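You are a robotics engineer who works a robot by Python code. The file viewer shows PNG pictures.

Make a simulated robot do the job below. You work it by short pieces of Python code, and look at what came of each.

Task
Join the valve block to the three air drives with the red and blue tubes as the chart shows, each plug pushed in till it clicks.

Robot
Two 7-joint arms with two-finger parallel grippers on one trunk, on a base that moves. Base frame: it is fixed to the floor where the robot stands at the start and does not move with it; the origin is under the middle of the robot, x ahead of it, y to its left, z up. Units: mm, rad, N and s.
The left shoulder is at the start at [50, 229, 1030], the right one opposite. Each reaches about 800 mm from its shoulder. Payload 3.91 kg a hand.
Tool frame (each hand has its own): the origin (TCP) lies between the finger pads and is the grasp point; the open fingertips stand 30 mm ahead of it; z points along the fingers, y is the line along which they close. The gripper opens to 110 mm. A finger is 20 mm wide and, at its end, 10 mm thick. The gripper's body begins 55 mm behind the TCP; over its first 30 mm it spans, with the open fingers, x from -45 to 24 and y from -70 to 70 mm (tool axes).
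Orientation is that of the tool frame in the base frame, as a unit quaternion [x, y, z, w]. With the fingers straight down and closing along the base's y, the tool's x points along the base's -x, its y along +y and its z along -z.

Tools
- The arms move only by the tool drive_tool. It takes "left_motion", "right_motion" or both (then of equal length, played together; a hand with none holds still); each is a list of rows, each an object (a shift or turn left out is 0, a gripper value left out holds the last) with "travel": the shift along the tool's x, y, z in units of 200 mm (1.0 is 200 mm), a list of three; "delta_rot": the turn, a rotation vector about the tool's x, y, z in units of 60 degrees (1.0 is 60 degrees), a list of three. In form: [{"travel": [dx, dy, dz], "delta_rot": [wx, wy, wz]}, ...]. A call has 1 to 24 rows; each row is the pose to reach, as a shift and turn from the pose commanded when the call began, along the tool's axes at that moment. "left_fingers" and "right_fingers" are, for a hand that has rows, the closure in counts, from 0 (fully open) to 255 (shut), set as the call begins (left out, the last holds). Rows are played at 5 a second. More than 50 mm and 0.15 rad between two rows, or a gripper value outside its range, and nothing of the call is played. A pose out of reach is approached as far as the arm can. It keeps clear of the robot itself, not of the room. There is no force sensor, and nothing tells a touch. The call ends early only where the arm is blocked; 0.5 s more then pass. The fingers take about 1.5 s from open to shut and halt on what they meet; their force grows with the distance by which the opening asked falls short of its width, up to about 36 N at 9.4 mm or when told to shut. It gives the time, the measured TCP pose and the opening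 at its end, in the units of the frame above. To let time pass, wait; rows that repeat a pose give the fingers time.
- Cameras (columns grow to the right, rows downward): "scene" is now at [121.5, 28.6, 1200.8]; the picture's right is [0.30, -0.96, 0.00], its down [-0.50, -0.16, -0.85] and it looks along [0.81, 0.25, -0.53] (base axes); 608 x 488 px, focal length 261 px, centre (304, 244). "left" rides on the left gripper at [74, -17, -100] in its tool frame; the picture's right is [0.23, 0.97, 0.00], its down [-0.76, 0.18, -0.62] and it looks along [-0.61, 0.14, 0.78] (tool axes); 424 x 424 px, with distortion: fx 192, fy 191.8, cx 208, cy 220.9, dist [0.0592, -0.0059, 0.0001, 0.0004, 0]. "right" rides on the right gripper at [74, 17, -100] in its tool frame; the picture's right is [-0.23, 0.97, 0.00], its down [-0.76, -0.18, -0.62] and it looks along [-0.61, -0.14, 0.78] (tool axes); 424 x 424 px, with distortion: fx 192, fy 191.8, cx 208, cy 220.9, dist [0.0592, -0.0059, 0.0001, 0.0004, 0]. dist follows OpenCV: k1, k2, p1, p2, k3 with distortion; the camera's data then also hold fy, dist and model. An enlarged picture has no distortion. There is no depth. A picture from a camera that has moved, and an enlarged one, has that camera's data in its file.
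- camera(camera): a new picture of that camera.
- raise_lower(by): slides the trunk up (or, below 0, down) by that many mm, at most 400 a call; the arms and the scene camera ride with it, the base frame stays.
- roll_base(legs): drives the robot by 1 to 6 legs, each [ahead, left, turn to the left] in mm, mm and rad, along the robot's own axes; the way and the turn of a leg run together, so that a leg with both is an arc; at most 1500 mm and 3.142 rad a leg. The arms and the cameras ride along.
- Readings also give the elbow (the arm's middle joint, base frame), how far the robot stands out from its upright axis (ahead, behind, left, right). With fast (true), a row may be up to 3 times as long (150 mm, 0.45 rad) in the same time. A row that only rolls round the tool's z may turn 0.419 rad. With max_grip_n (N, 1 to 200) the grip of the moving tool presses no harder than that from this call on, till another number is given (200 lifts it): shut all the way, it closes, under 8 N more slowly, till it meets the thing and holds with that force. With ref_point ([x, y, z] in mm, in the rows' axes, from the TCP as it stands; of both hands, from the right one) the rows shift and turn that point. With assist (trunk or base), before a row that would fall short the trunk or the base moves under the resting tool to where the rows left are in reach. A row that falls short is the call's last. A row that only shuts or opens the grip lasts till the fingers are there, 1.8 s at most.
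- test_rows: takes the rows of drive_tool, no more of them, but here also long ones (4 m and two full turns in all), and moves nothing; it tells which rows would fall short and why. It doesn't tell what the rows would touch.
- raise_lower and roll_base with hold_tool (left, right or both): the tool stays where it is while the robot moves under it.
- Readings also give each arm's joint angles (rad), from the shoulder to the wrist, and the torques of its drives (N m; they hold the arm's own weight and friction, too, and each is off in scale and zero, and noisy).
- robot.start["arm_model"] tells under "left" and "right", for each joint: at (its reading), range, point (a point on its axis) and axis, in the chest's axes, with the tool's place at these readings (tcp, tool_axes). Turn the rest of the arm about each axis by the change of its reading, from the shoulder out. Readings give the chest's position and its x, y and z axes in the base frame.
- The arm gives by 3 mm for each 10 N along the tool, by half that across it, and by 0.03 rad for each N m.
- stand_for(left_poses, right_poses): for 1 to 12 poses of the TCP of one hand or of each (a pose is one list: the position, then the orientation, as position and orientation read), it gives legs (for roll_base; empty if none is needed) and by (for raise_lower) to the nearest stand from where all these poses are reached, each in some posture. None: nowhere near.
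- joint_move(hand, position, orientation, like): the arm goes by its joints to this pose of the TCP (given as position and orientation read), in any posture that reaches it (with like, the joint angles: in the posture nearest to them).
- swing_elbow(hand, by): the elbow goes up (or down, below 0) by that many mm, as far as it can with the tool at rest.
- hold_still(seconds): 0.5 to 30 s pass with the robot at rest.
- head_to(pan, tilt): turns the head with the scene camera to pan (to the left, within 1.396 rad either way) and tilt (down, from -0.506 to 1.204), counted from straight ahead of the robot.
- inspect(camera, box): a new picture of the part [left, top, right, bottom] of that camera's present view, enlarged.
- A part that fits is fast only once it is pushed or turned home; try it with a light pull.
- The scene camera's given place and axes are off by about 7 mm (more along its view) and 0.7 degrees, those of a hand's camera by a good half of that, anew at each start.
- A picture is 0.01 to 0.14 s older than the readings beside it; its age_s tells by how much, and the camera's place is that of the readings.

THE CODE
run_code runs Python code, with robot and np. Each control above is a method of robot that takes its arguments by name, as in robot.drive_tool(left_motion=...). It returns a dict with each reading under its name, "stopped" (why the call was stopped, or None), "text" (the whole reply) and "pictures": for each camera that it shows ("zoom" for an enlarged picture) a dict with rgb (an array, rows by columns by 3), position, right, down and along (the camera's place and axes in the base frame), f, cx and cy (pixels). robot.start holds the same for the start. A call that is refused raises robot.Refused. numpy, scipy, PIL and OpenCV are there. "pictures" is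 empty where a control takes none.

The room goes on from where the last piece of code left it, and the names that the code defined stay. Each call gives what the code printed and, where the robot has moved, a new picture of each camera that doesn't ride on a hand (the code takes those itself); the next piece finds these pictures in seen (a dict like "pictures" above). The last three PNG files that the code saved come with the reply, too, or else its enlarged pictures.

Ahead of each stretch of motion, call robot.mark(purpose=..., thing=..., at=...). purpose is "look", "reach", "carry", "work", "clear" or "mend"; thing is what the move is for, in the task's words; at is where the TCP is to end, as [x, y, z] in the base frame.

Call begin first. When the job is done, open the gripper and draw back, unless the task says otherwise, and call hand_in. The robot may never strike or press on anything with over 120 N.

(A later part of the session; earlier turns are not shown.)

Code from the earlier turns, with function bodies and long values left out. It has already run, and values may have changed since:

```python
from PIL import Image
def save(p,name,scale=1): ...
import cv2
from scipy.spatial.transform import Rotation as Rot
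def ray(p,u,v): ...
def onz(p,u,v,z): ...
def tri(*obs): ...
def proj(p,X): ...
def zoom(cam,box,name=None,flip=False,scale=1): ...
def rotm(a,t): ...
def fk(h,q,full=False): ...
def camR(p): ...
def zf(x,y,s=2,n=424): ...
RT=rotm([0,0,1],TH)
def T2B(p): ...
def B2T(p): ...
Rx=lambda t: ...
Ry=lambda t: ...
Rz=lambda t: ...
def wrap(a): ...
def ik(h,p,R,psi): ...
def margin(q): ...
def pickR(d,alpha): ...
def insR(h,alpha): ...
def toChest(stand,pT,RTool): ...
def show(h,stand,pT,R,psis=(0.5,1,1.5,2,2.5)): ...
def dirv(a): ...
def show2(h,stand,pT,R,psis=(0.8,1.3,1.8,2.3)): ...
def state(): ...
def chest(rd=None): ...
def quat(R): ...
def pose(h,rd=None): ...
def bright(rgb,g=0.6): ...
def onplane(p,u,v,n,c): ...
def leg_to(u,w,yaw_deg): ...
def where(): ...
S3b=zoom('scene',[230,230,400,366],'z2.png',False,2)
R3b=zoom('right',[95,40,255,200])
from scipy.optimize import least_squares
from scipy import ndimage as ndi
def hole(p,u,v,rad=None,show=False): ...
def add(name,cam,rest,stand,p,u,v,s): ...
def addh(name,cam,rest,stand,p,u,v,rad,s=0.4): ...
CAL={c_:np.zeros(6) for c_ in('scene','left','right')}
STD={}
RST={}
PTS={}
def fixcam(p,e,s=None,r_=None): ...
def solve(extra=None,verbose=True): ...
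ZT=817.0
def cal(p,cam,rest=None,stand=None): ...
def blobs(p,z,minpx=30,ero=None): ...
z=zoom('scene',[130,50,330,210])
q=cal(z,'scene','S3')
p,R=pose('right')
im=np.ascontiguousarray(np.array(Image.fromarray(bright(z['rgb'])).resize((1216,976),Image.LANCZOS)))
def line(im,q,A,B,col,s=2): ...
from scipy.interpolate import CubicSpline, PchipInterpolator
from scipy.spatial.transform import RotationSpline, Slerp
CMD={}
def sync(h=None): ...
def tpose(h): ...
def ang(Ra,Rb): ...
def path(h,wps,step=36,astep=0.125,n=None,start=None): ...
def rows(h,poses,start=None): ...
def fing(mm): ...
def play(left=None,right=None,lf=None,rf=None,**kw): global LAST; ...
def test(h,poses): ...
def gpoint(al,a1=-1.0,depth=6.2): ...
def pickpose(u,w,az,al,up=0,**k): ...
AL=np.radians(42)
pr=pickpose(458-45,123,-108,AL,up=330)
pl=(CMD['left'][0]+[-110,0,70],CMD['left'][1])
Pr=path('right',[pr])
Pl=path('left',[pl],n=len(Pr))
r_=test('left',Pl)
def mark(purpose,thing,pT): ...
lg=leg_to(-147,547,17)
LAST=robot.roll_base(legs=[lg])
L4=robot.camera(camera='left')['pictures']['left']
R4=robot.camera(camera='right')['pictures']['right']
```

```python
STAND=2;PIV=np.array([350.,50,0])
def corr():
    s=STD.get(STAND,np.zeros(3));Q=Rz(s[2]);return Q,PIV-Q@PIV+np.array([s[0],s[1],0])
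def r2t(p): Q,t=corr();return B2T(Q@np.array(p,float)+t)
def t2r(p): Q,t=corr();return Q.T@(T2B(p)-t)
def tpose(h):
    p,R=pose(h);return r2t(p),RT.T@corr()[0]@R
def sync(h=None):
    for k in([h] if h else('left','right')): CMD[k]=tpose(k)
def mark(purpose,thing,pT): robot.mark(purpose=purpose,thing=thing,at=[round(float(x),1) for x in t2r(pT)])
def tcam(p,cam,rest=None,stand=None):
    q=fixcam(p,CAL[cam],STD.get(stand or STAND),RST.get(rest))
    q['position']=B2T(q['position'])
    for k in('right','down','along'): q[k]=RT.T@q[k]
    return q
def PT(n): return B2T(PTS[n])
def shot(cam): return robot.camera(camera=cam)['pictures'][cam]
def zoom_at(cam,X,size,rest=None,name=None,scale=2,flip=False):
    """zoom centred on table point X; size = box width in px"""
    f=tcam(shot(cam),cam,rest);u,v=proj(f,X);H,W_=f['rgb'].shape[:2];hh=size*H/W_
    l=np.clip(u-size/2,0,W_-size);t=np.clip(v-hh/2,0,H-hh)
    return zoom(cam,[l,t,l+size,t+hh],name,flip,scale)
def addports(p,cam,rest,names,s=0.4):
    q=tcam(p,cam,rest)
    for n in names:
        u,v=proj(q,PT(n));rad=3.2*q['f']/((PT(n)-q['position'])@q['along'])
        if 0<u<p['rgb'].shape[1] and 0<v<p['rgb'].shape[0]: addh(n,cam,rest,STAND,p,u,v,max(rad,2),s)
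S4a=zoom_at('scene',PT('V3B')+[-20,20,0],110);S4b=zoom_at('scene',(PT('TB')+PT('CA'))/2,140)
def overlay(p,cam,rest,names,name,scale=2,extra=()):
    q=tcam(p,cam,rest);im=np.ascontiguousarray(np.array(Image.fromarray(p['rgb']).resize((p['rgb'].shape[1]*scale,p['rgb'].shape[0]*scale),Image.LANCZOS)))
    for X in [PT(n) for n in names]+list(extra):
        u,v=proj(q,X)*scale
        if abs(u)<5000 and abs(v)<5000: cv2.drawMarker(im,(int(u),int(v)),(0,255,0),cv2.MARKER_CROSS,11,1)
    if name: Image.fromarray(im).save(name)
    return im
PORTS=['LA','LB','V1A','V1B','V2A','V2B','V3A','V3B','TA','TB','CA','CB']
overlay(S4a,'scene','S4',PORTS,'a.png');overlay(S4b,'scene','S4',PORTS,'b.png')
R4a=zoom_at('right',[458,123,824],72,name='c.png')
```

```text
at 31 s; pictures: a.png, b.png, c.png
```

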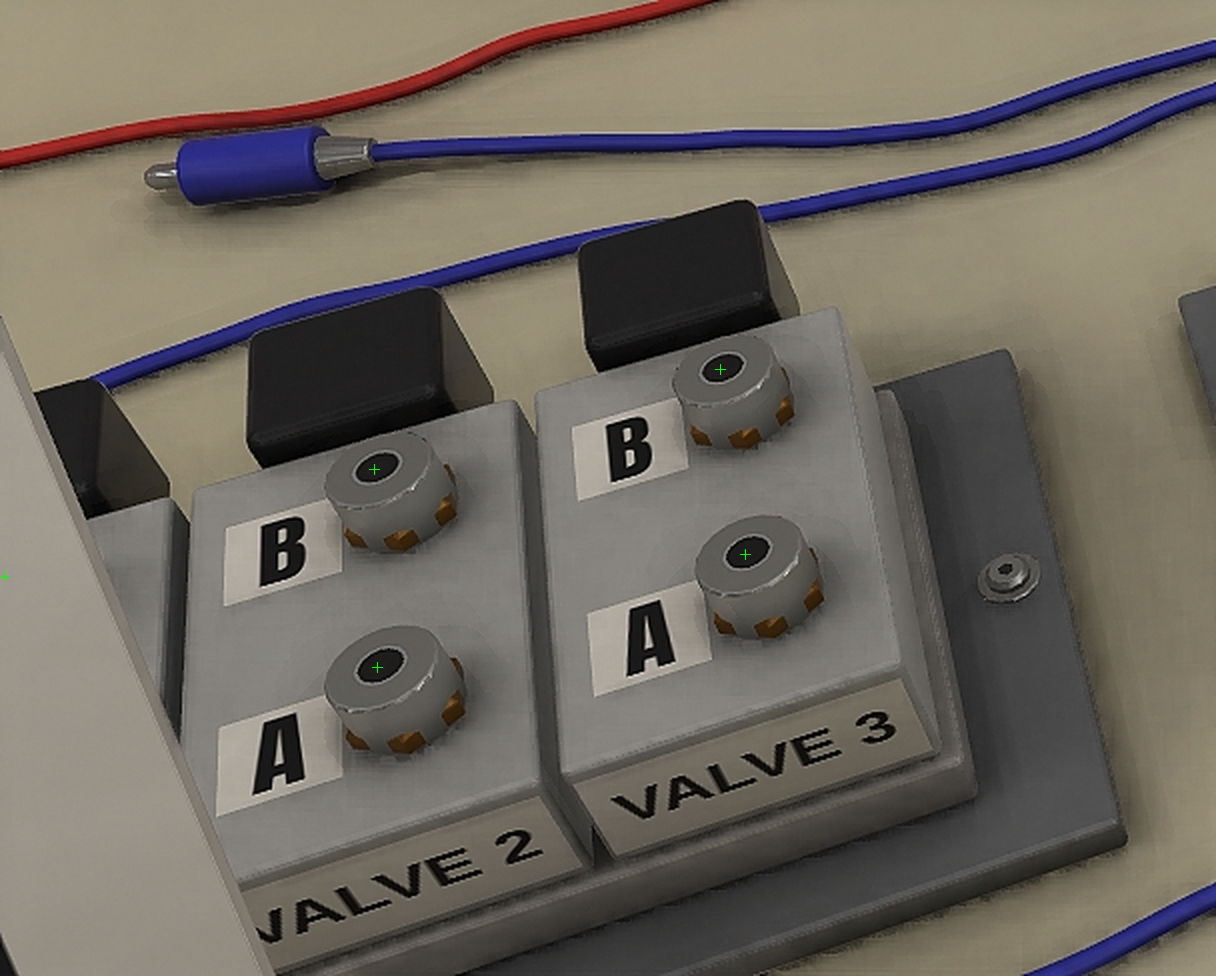

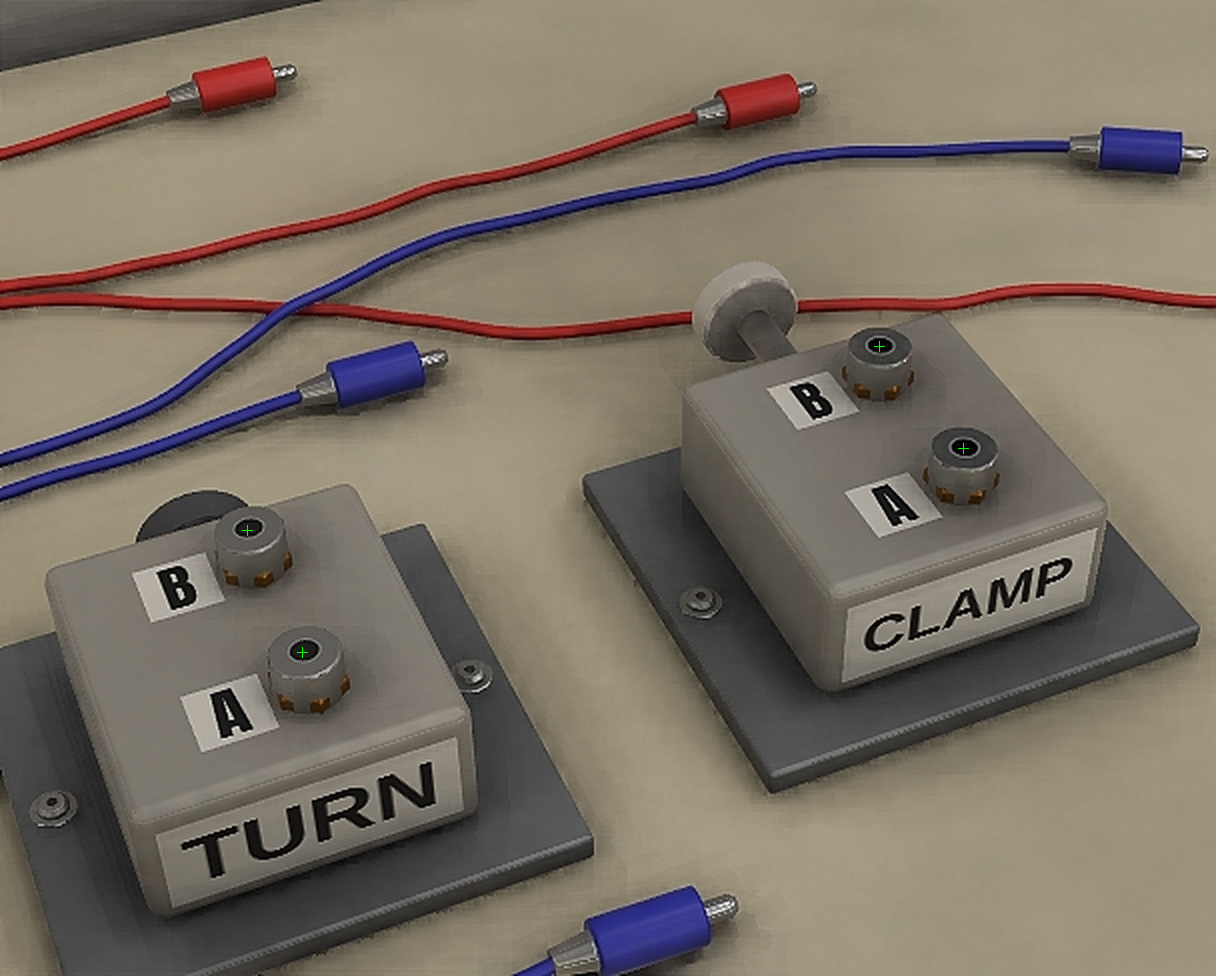

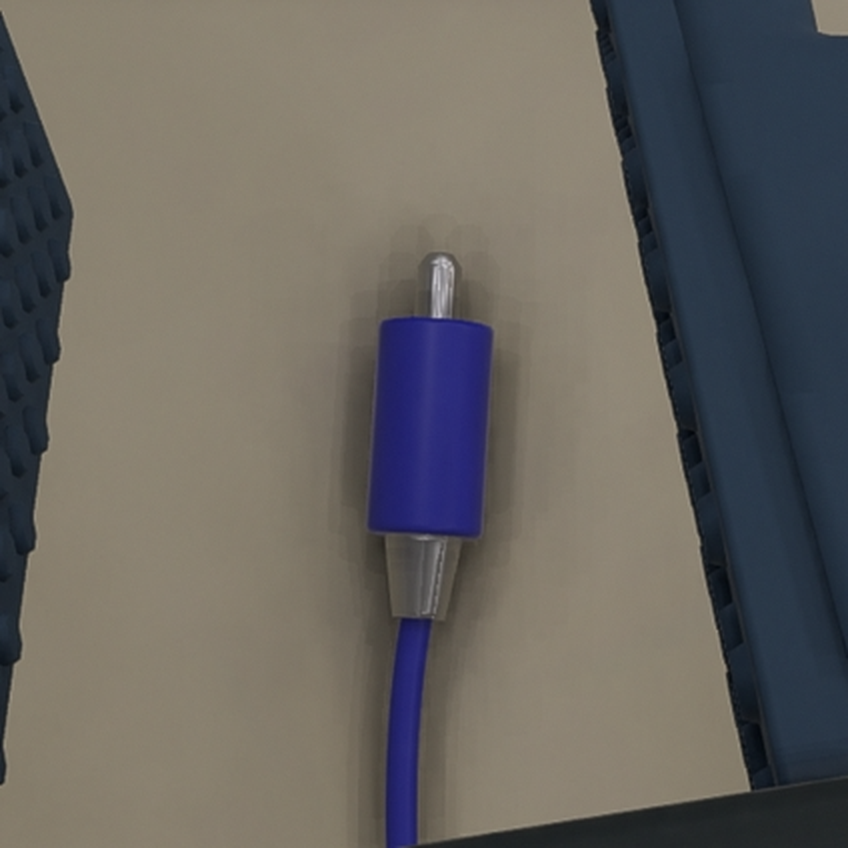

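```python
addports(S4a,'scene','S4',['V2A','V2B','V3A','V3B']);addports(S4b,'scene','S4',['TA','TB','CA','CB'])
add('FR','right','R4',2,R4,(992-848)/2,460/2,0.7)
add('b2tip','right','R4',2,R4a,440/2,252/2,1.0);add('b2tip','scene','S4',2,S4b,1209/2,154.5/2,0.8);add('b2tip','scene','S3',1,S3b,890/2,109.5/2,0.8);add('b2tip','right','R3',1,R3b,439/2,228/2,0.8)
add('b2fer','right','R4',2,R4a,416/2,618/2,1.0);add('b2fer','scene','S4',2,S4b,1070/2,146/2,1.0);add('b2fer','scene','S3',1,S3b,794/2,102/2,1.0)
solve();print(PT('b2tip'),PT('b2fer'),PT('V1B'),PT('NR'));sync()
def score(p,col):
    a=p['rgb'].astype(float)+4;R_,G_,B_=a[...,0],a[...,1],a[...,2]
    return (R_-np.maximum(G_,B_))/R_ if col=='red' else (B_-np.maximum(G_,R_))/B_
def plug_edges(p,col,seed,rpx,th=0.38):
    sc=ndi.gaussian_filter(score(p,col),0.6);k=3
    if col=='blue': th=0.36
    m=cv2.resize(sc,None,fx=k,fy=k,interpolation=cv2.INTER_LINEAR)>th
    m=ndi.binary_fill_holes(m);o=max(3,int(rpx*k*0.75))|1
    mo=cv2.morphologyEx(m.astype(np.uint8),cv2.MORPH_OPEN,cv2.getStructuringElement(cv2.MORPH_ELLIPSE,(o,o)))
    lab,n=ndi.label(mo);cs=np.array(ndi.center_of_mass(mo,lab,range(1,n+1)))[:,::-1]/k
    i=np.argmin(np.linalg.norm(cs-seed,axis=1))+1
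    mm=m&(cv2.dilate((lab==i).astype(np.uint8),np.ones((o//2|1,o//2|1),np.uint8))>0)
    c_=max(cv2.findContours(mm.astype(np.uint8),cv2.RETR_EXTERNAL,cv2.CHAIN_APPROX_NONE)[0],key=len)[:,0,:]
    return ((c_+.5)/k)[::max(1,len(c_)//250)],cs[i-1]
PR,PH,TIP=7.0,13.0,22.0
def rims(c_,d,rad=None,ph=None):
    rad=rad or PR;ph=ph or PH
    a=np.cross(d,[0.3,0.5,0.81]);a/=np.linalg.norm(a);b=np.cross(d,a);t=np.linspace(0,2*np.pi,48,endpoint=False)
    C=np.outer(np.cos(t),a)+np.outer(np.sin(t),b)
    return np.vstack([c_+s*(ph-e)*d+(rad-f)*C for s in(1,-1) for e,f in((0,0.7),(0.2,0.2),(0.7,0))])
from scipy.spatial import ConvexHull
def sdist(q,E,c_,d,rad=None,ph=None):
    H=ConvexHull(proj(q,rims(c_,d,rad,ph))).equations
    return (E@H[:,:2].T+H[:,2]).max(1)
def fit_table(q,col,guess,az,draw=None,z=None):
    z=z or ZT+7;g=np.array([guess[0],guess[1],z]);rpx=PR*q['f']/((g-q['position'])@q['along'])
    E,cs=plug_edges(q,col,proj(q,g),rpx);g=onz(q,*cs,z)
    f=lambda x:sdist(q,E,np.array([x[0],x[1],z]),dirv(x[2]))
    s=least_squares(f,[g[0],g[1],az],loss='cauchy',f_scale=max(.5,rpx*.04),x_scale=[1,1,4]);e=f(s.x)
    print('plug',s.x,'median |e| %.2f px of r %.0f'%(np.median(np.abs(e)),rpx),'bias %.2f'%np.median(e))
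    if draw: drawfit(q,E,np.array([s.x[0],s.x[1],z]),dirv(s.x[2]),draw)
    return s.x
def drawfit(q,E,c_,d,name,s=2,extra=()):
    im=np.ascontiguousarray(np.array(Image.fromarray(q['rgb']).resize((q['rgb'].shape[1]*s,q['rgb'].shape[0]*s),Image.LANCZOS)))
    P=proj(q,rims(c_,d));H=P[ConvexHull(P).vertices];cv2.polylines(im,[(H*s).round().astype(np.int32)],True,(0,255,0),1)
    for x,y in E: im[min(int(y*s),im.shape[0]-1),min(int(x*s),im.shape[1]-1)]=(255,255,0)
    for X in [c_+TIP*d,c_-23*d]+list(extra):
        u,v=proj(q,X)*s;cv2.drawMarker(im,(int(u),int(v)),(0,255,0),cv2.MARKER_CROSS,9,1)
    if name: Image.fromarray(im).save(name)
    return im
x=fit_table(tcam(R4a,'right','R4'),'blue',(458,123),-120,'a.png')
x=fit_table(tcam(S4b,'scene','S4'),'blue',(458,123),-120)
z=zoom('right',[150,160,270,280]);q=tcam(z,'right');p,R=tpose('right');wd=LAST['right_width']/2
im=np.ascontiguousarray(np.array(Image.fromarray(bright(z['rgb'])).resize((1272,1272),Image.LANCZOS)))
for s in(1,-1):
    C=[p+R@[x_,s*wd,z_] for x_,z_ in((10,-30),(10,30),(-10,30),(-10,-30))]
    for a_,b_ in zip(C,C[1:]): line(im,q,a_,b_,(255,255,0),3)
    line(im,q,p+R@[10,s*wd,30],p+R@[10,s*(wd+10),30],(255,255,0),3)
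Image.fromarray(im).save('b.png')
```

```text
V2A S4 1.4 -1.0 r9.3 | V2B S4 1.3 -1.0 r8.4 | V3A S4 1.3 -1.1 r8.9 | V3B S4 1.3 -0.9 r8.1 | TA S4 0.7 -1.2 r6.0 | TB S4 0.8 -0.9 r5.4 | CA S4 0.8 -0.6 r5.1 | CB S4 0.6 -0.8 r4.7 | 
rms 0.37060446064159097 bad []
scene [-1.99 -1.22 -3.43] [0.28 0.06 0.56]
left [ 0.92 -2.15 -5.7 ] [ 0.2   0.01 -0.02]
right [ 0.12 -1.3   6.19] [0.23 0.14 0.34]
{0: [1.3, 0.0, -1.3], 1: [-0.0, -0.0, 0.0], 2: [-0.1, 0.1, 0.7]}
[445.96 105.58 826.6 ] [469.46 144.21 826.12] [345.27 708.18 877.98] [ -2.58  12.43 817.04]
plug [ 457.29  124.08 -121.35] median |e| 1.01 px of r 28 bias -1.01
plug [ 460.15  122.2  -126.36] median |e| 0.57 px of r 11 bias -0.57
at 31 s; pictures: a.png, b.png
```

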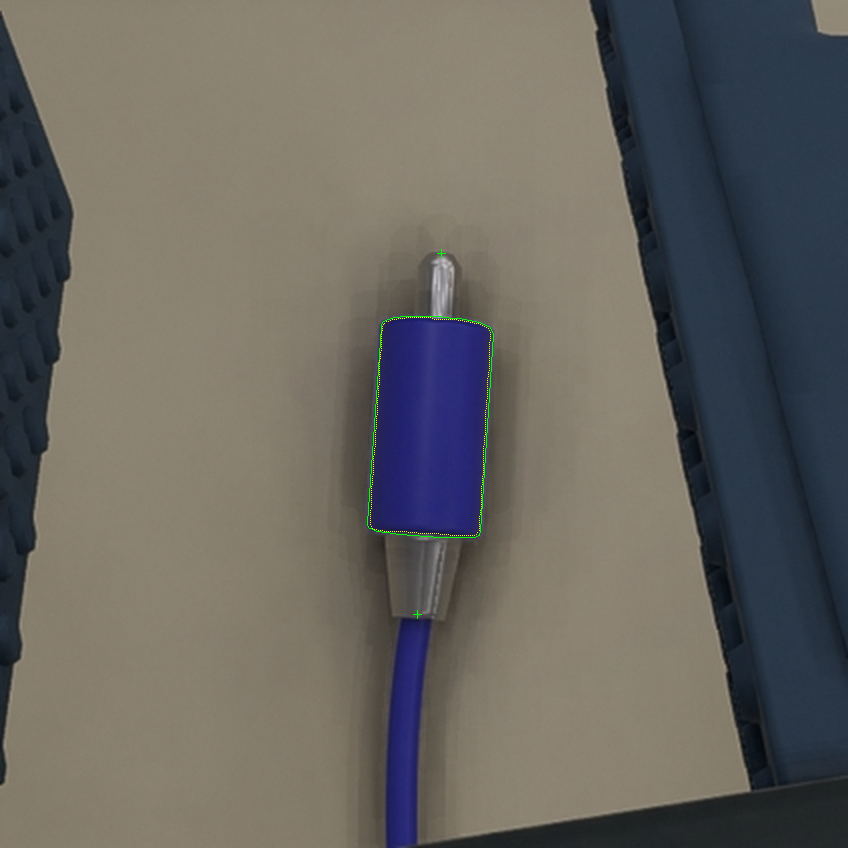

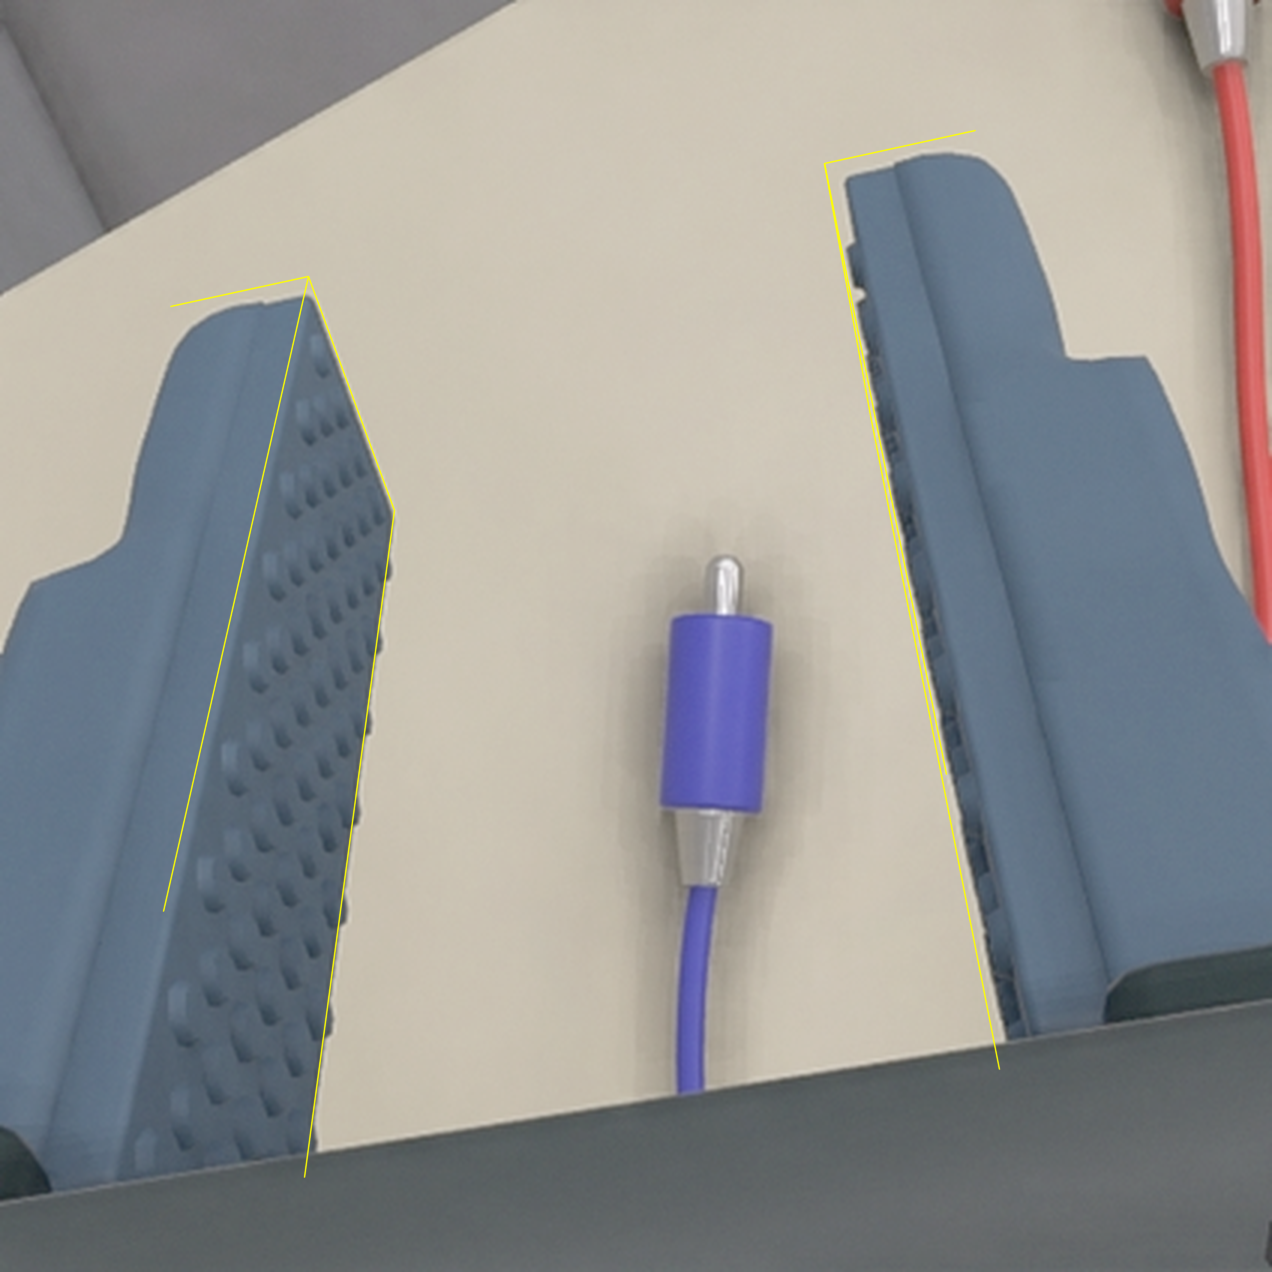

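```python
q=tcam(S4b,'scene','S4')
def vert(q,u,v,X):
    o,d=ray(q,u,v);t=((X[:2]-o[:2])@d[:2])/(d[:2]@d[:2]);return o+t*d
z1=zoom_at('scene',PT('pCfl'),40,'S4','a.png');z2=zoom_at('scene',[450,391,824],40,'S4','b.png')
q=tcam(z1,'scene','S4');im=np.ascontiguousarray(np.array(Image.fromarray(bright(z1['rgb'])).resize((1216,976),Image.LANCZOS)))
X=PT('pCfl');print(X)
for zz in(815,817,819,821,827):
    line(im,q,[X[0],X[1],zz],[X[0],X[1]-8,zz],(255,255,0) if zz==817 else (255,0,0))
Image.fromarray(im).save('a.png')
```

```text
[264.68 353.14 827.04]
at 31 s; pictures: b.png, a.png
```

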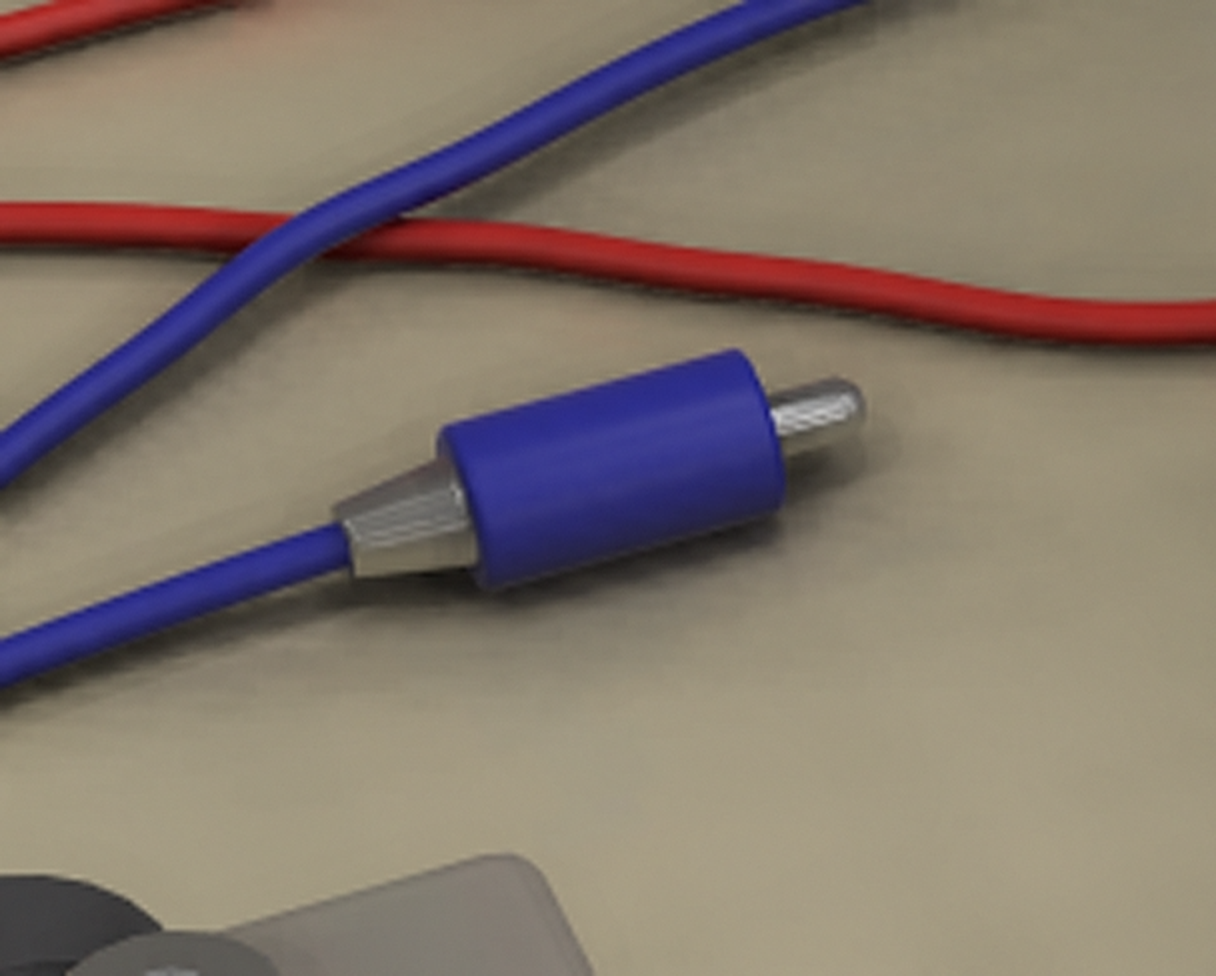

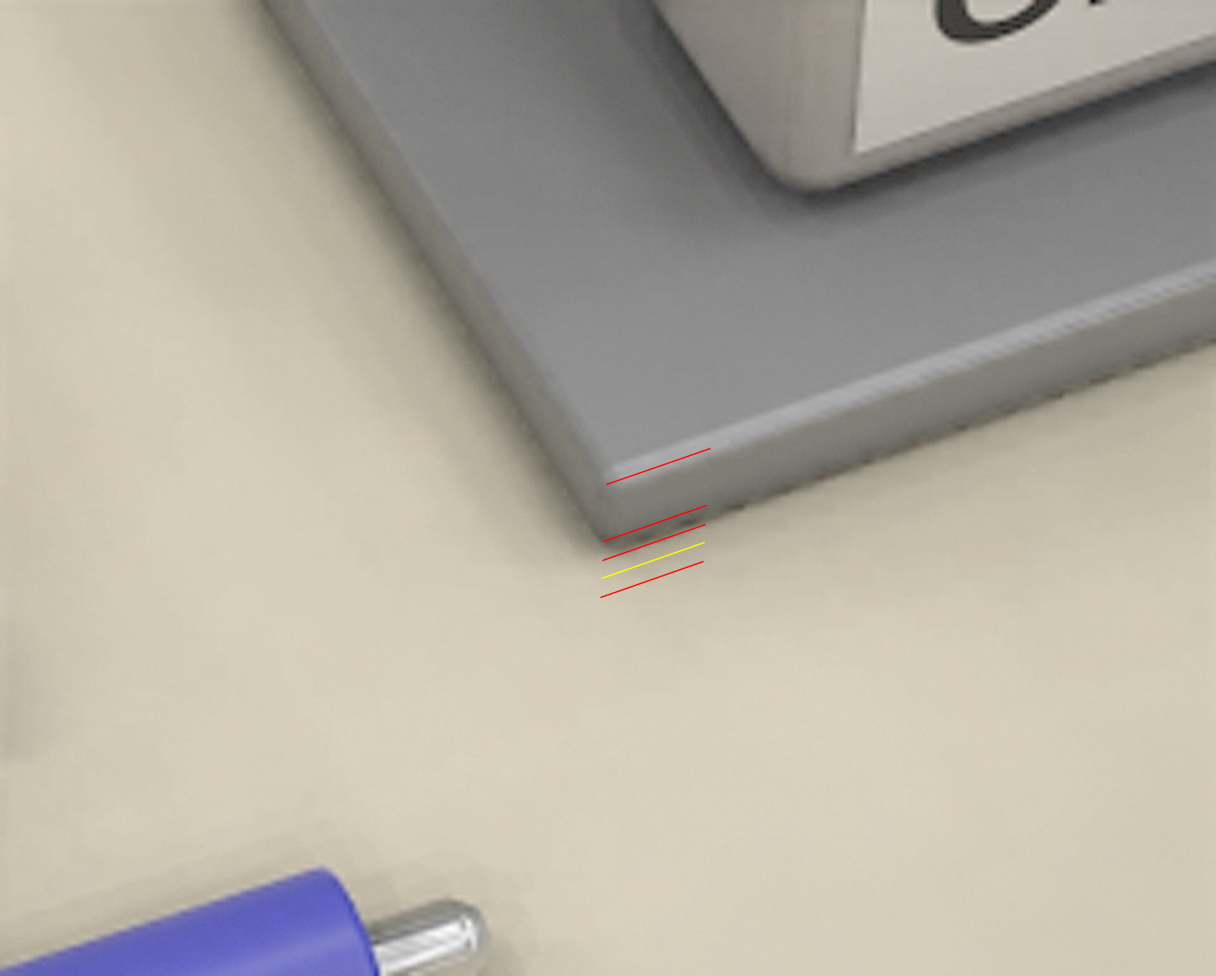

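```python
ZT=819.5
x=fit_table(tcam(R4a,'right','R4'),'blue',(458,123),-120)
g=pickpose(x[0],x[1],-115,AL)
P=path('right',[(g[0]+[0,0,30],g[1]),g],step=26);r_=test('right',P)
if r_.get('every row is in reach'):
    mark('reach','right plug of the first blue tube',g[0]);play(right=P)
    z=zoom_at('right',[x[0],x[1],ZT+7],90,name='a.png');z2=zoom_at('scene',[x[0],x[1],ZT+12],60,name='b.png')
    x2=fit_table(tcam(z,'right'),'blue',x[:2],x[2])
```

```text
plug [ 457.14  124.21 -121.23] median |e| 1.21 px of r 28 bias -1.21
every row is in reach
at 31 s; pictures: scene
```

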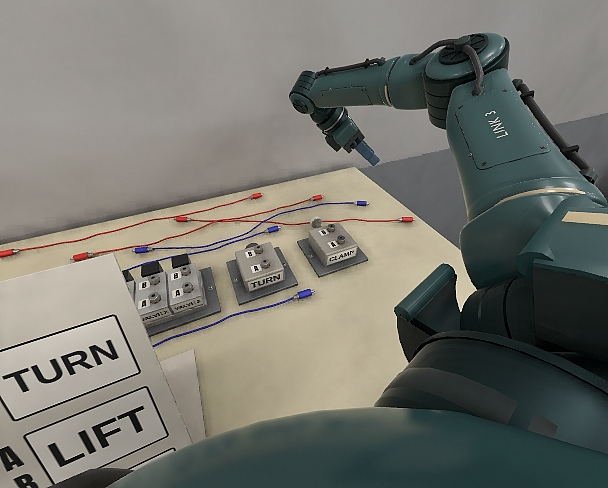

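```python
def test(h,poses):
    t=robot.test_rows(**{h+'_motion':rows(h,poses)})['text']
    ok='every row is in reach' in t
    if not ok: print(t)
    return ok
mark('reach','right plug of the first blue tube',g[0]);play(right=P)
z=zoom_at('right',[x[0],x[1],ZT+7],90,name='a.png');z2=zoom_at('scene',[x[0],x[1],ZT+12],60,name='b.png')
x2=fit_table(tcam(z,'right'),'blue',x[:2],x[2])
```

```text
right at [465.31 141.45 848.6 ] err [1.16 2.19 0.79] 0.003 w 35.7 q [ 1.58  0.71 -2.21  0.72  1.43 -1.72 -0.85] elbow [ 243.  229. 1081.] chest z 1089.4 t 32.7
plug [ 457.13  121.42 -121.3 ] median |e| 3.46 px of r 44 bias -2.56
at 33 s; pictures: scene, a.png, b.png
```

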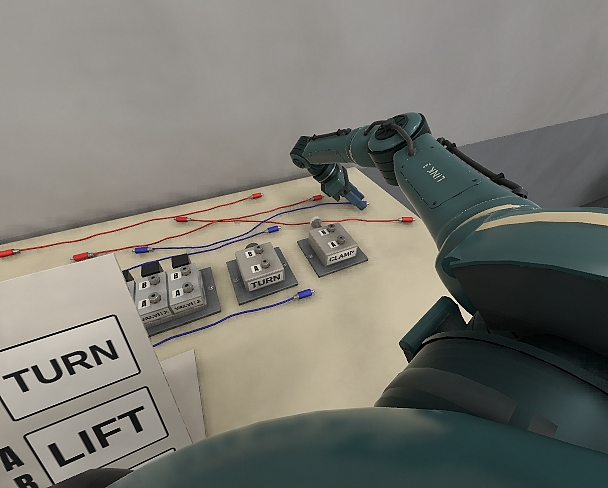

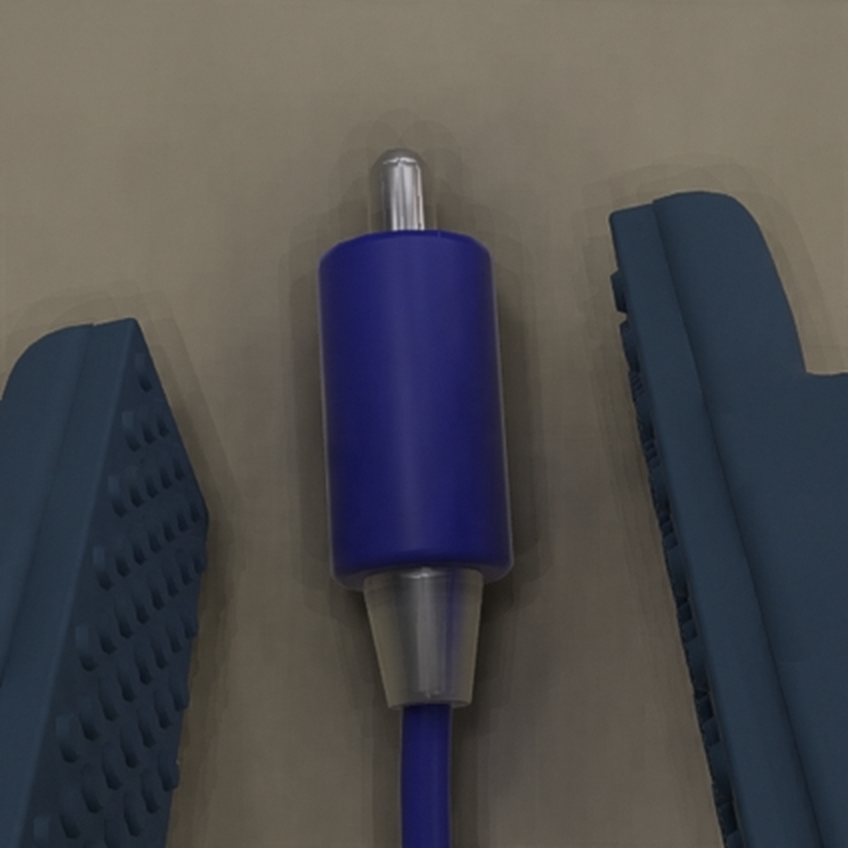

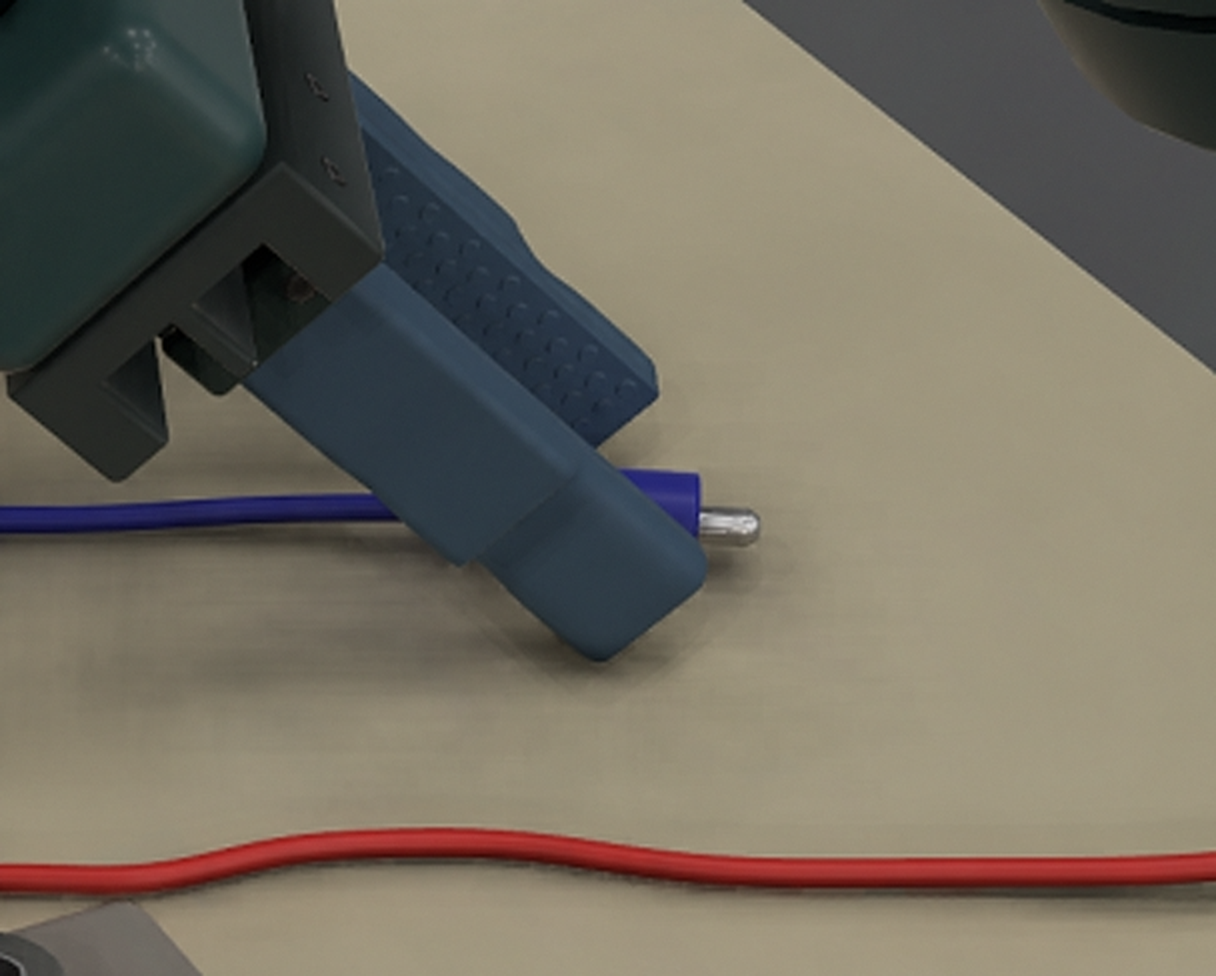

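```python
def mount0(h):
    s=1 if h=='right' else -1
    az=np.arctan2(0.2278,0.9737);el=np.arctan2(0.7816,0.6238)
    al_=np.array([-np.cos(el)*np.cos(az),-s*np.cos(el)*np.sin(az),np.sin(el)]);rt=np.array([-s*np.sin(az),np.cos(az),0])
    return np.array([73.6,s*17.2,-100.]),np.stack([rt,np.cross(al_,rt),al_],1)
def hcam(p,h):
    """camera in the tool frame"""
    o,R=mount0(h);q=dict(p);q.update(position=o,right=R[:,0],down=R[:,1],along=R[:,2]);return fixcam(q,CAL[h])
def poses3(h,p=None):
    p=p or shot(h);o,Rm=mount0(h)
    R1=camR(p)@Rm.T;p1=p['position']-R1@o
    p2,R2=pose(h);c,Rc=chest();p3,R3=fk(h,np.array(LAST[h+'_joint angles']));p3=c+Rc@p3;R3=Rc@R3
    Q=RT.T@corr()[0]
    return [(r2t(a),Q@b) for a,b in((p1,R1),(p2,R2),(p3,R3))]
for a,b in poses3('right'): print(a-CMD['right'][0],Rot.from_matrix(CMD['right'][1].T@b).as_rotvec()*1000)
def edges_model(q,c_,d,col,rng):
    P=proj(q,rims(c_,d));H=P[ConvexHull(P).vertices];H=np.vstack([H,H[:1]]);L=np.concatenate([[0],np.cumsum(np.linalg.norm(np.diff(H,axis=0),axis=1))])
    t=np.linspace(0,L[-1],220,endpoint=False);f=lambda t:np.stack([np.interp(t%L[-1],L,H[:,k]) for k in(0,1)],1)
    C=f(t);T=f(t+1.5)-f(t-1.5);T/=np.linalg.norm(T,axis=1)[:,None];N=np.stack([T[:,1],-T[:,0]],1);N*=np.sign(((C-C.mean(0))*N).sum(1))[:,None]
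    img=ndi.gaussian_filter(q['rgb'].astype(float),(0.7,0.7,0));s=np.arange(-rng-3,rng+3.01,0.25);out=[]
    for c0,n in zip(C,N):
        pts=c0+np.outer(s,n)
        if pts.min()<1 or pts[:,0].max()>img.shape[1]-1 or pts[:,1].max()>img.shape[0]-1: continue
        v=np.stack([ndi.map_coordinates(img[...,k],[pts[:,1]-.5,pts[:,0]-.5],order=1) for k in range(3)],1)
        ch=v[:,0]-v[:,1] if col=='red' else v[:,2]-v[:,1]
        rel=ch/(v.max(1)+4)
        if rel[0]<0.4 or rel[-1]>0.3: continue
        gm=np.linalg.norm(v[4:]-v[:-4],axis=1);ok=(ch[:-4]-ch[4:]>0.5);gm=gm*ok
        out_ch=ch[-3:].mean();last=np.nonzero(ch>out_ch+0.18*(ch[0]-out_ch))[0].max()
        gm[:max(0,last-10)]=0;gm[last+6:]=0
        if gm.max()<4: continue
        w_=np.clip(gm-0.6*gm.max(),0,None);out.append(c0+n*((s[2:-2]*w_).sum()/w_.sum()))
    return np.array(out)
def d_from(a,b): return Rz(0)@np.array([np.sin(a)*np.cos(b),np.sin(b),np.cos(a)*np.cos(b)])
def fit_tool(z,h,col,c0,al,sig=(3,3,3),sang=(0.1,0.15),draw=None,b0=0.,quiet=False):
    """plug pose in the tool frame from one hand picture; prior c0, lean al"""
    q=hcam(z,h);c0=np.array(c0,float);rpx=PR*q['f']/((c0-q['position'])@q['along'])
    E,cs=plug_edges(q,col,proj(q,c0),rpx);x=np.array([*c0,al,b0])
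    for it,rng in enumerate((None,7,4,3)):
        if rng: E=edges_model(q,x[:3],d_from(*x[3:]),col,rng)
        def f(y):
            e=sdist(q,E,y[:3],d_from(*y[3:]))+(2 if rng is None else 0);sc=2 if rng is None else 0.7
            e=e/sc;return np.concatenate([e/(1+e*e)**0.35*0.35,(y[:3]-c0)/sig,(y[3:]-[al,b0])/sang])
        x=least_squares(f,x,x_scale=[1,1,1,.05,.05]).x
    d=d_from(*x[3:]);e=sdist(q,E,x[:3],d)
    if not quiet: print('in tool c',x[:3],'lean %.1f side %.1f'%tuple(np.degrees(x[3:])),'tip',x[:3]+TIP*d,'n',len(E),'med|e| %.2f bias %.2f'%(np.median(np.abs(e)),np.median(e)))
    if draw: drawfit(q,E,x[:3],d,draw)
    return x[:3],d
print('want',gpoint(AL))
c_,d_=fit_tool(z,'right','blue',gpoint(AL),AL,draw='a.png')
nh=np.array([np.cos(AL),0,-np.sin(AL)]);ah=np.array([np.sin(AL),0,np.cos(AL)])
print('depth',(c_-[-10,0,30])@nh,'a1',-(c_-[-10,0,30])@ah)
```

```text
[1.94 0.96 0.26] [ 2.51 -1.53 -1.15]
[1.16 2.19 0.79] [ 1.6  -2.86 -0.6 ]
[0.49 1.17 0.07] [ 1.94 -1.48  0.4 ]
want [-4.72  0.   26.59]
in tool c [-3.68  0.43 29.26] lean 42.0 side 5.9 tip [10.96  2.68 45.52] n 181 med|e| 0.19 bias -0.05
depth 5.187433120166725 a1 -3.677865532102961
at 33 s; pictures: a.png
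```

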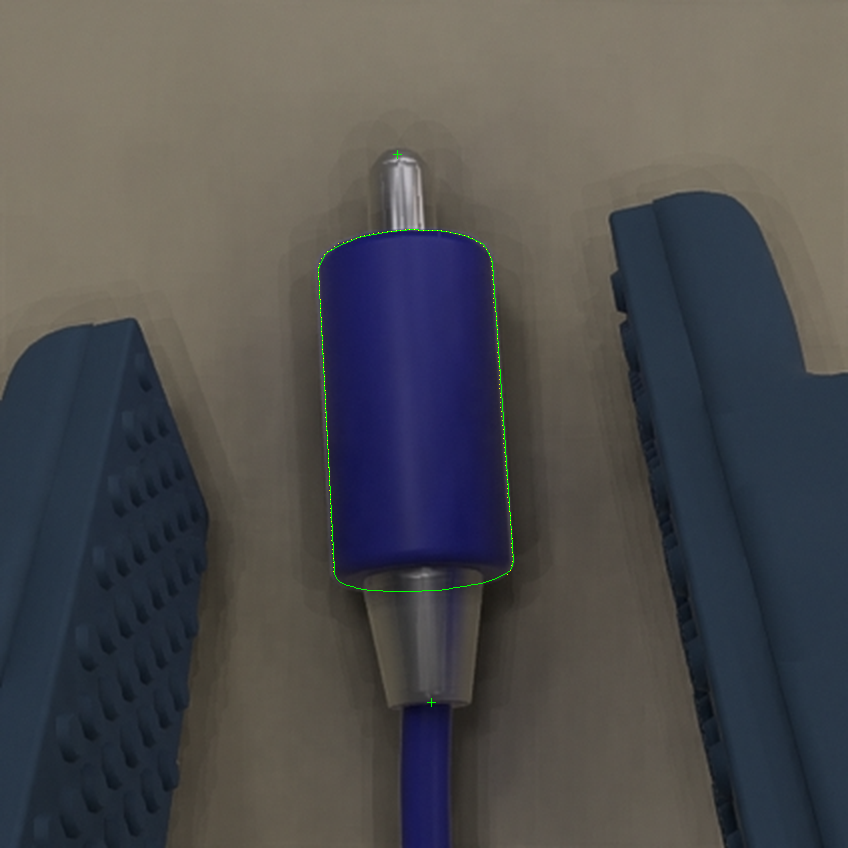

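```python
p0,R0_=CMD['right'];g=(p0+1.5*dirv(-115)+[0,0,-0.8],R0_)
play(right=[g,g,g,g],rf=0)
z=zoom_at('right',[x[0],x[1],ZT+7],90)
c_,d_=fit_tool(z,'right','blue',c_*[1,0,1],AL,sig=(2,1,2),draw='a.png')
print('depth',(c_-[-10,0,30])@nh,'a1',-(c_-[-10,0,30])@ah)
```

```text
right at [463.1  138.08 847.6 ] err [-0.42  0.19  0.59] 0.003 w 12.8 q [ 1.59  0.72 -2.21  0.73  1.43 -1.72 -0.85] elbow [ 247.  229. 1082.] chest z 1089.4 t 33.6
in tool c [-6.23 -0.83 32.18] lean 48.9 side -0.2 tip [10.35 -0.89 46.64] n 122 med|e| 0.45 bias -0.23
depth 1.3411475789206988 a1 -4.142598887187644
at 34 s; pictures: scene, a.png
```

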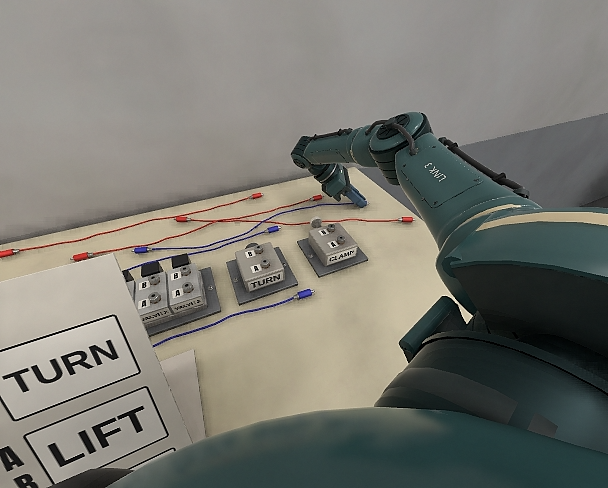

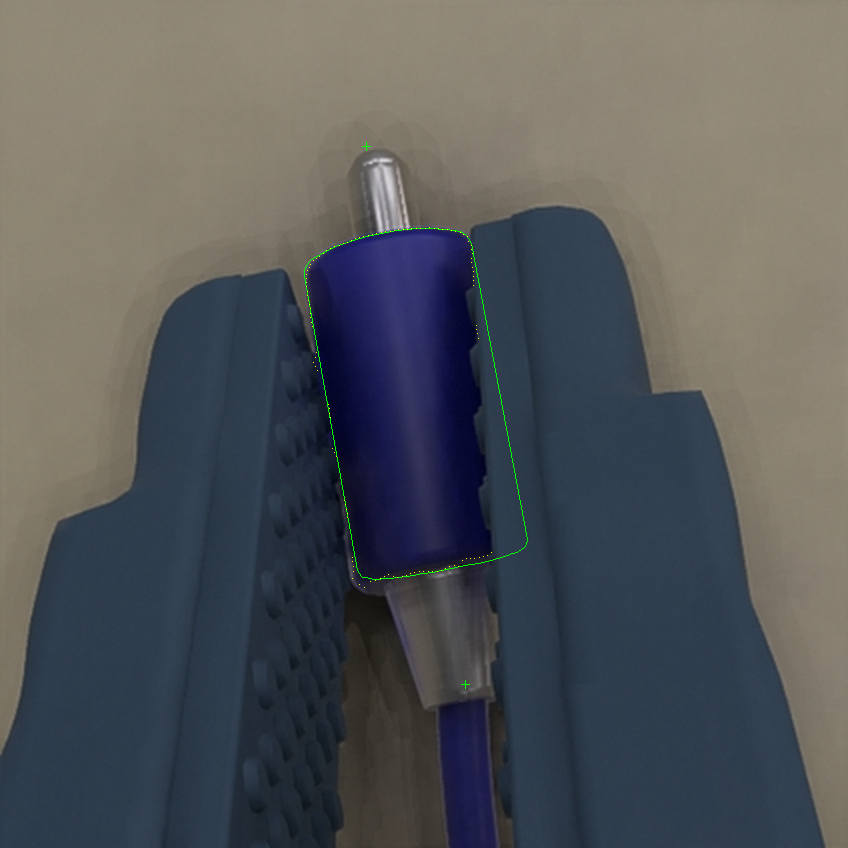

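```python
HOLD=dict(c=np.array([-4.6,0,28.2]),al=AL,col='blue')
def inspose(tipT,az,hold=None):
    hold=hold or HOLD;al=hold['al'];R=insR(dirv(az),al);d=d_from(al,0)
    return np.array(tipT,float)-R@(hold['c']+TIP*d),R
def mid(A,B,s,p=None):
    R=Slerp([0,1],Rot.from_matrix([A[1],B[1]]))(s).as_matrix()
    return (A[0]+(B[0]-A[0])*s if p is None else np.array(p,float)),R
A=CMD['right'];B=inspose([440,330,950],80)
P=path('right',[(A[0]+[0,3,35],A[1]),mid(A,B,0.5,[452,215,965]),B]);print(len(P))
if test('right',P):
    mark('carry','first blue tube to valve 1 B',inspose(PT('V1B')-[0,0,9],80)[0]);play(right=P)
    z2=zoom_at('scene',[450,450,880],300,name='b.png');h_=shot('right');save(h_,'h.png',2)
```

```text
15
right at [434.66 308.52 991.1 ] err [-1.47  0.46  1.22] 0.006 w 12.8 q [ 1.8   1.33 -1.73  1.44  2.25 -1.25 -1.07] elbow [ 132.   86. 1109.] chest z 1089.4 t 37.1
at 38 s; pictures: scene, b.png, h.png
```

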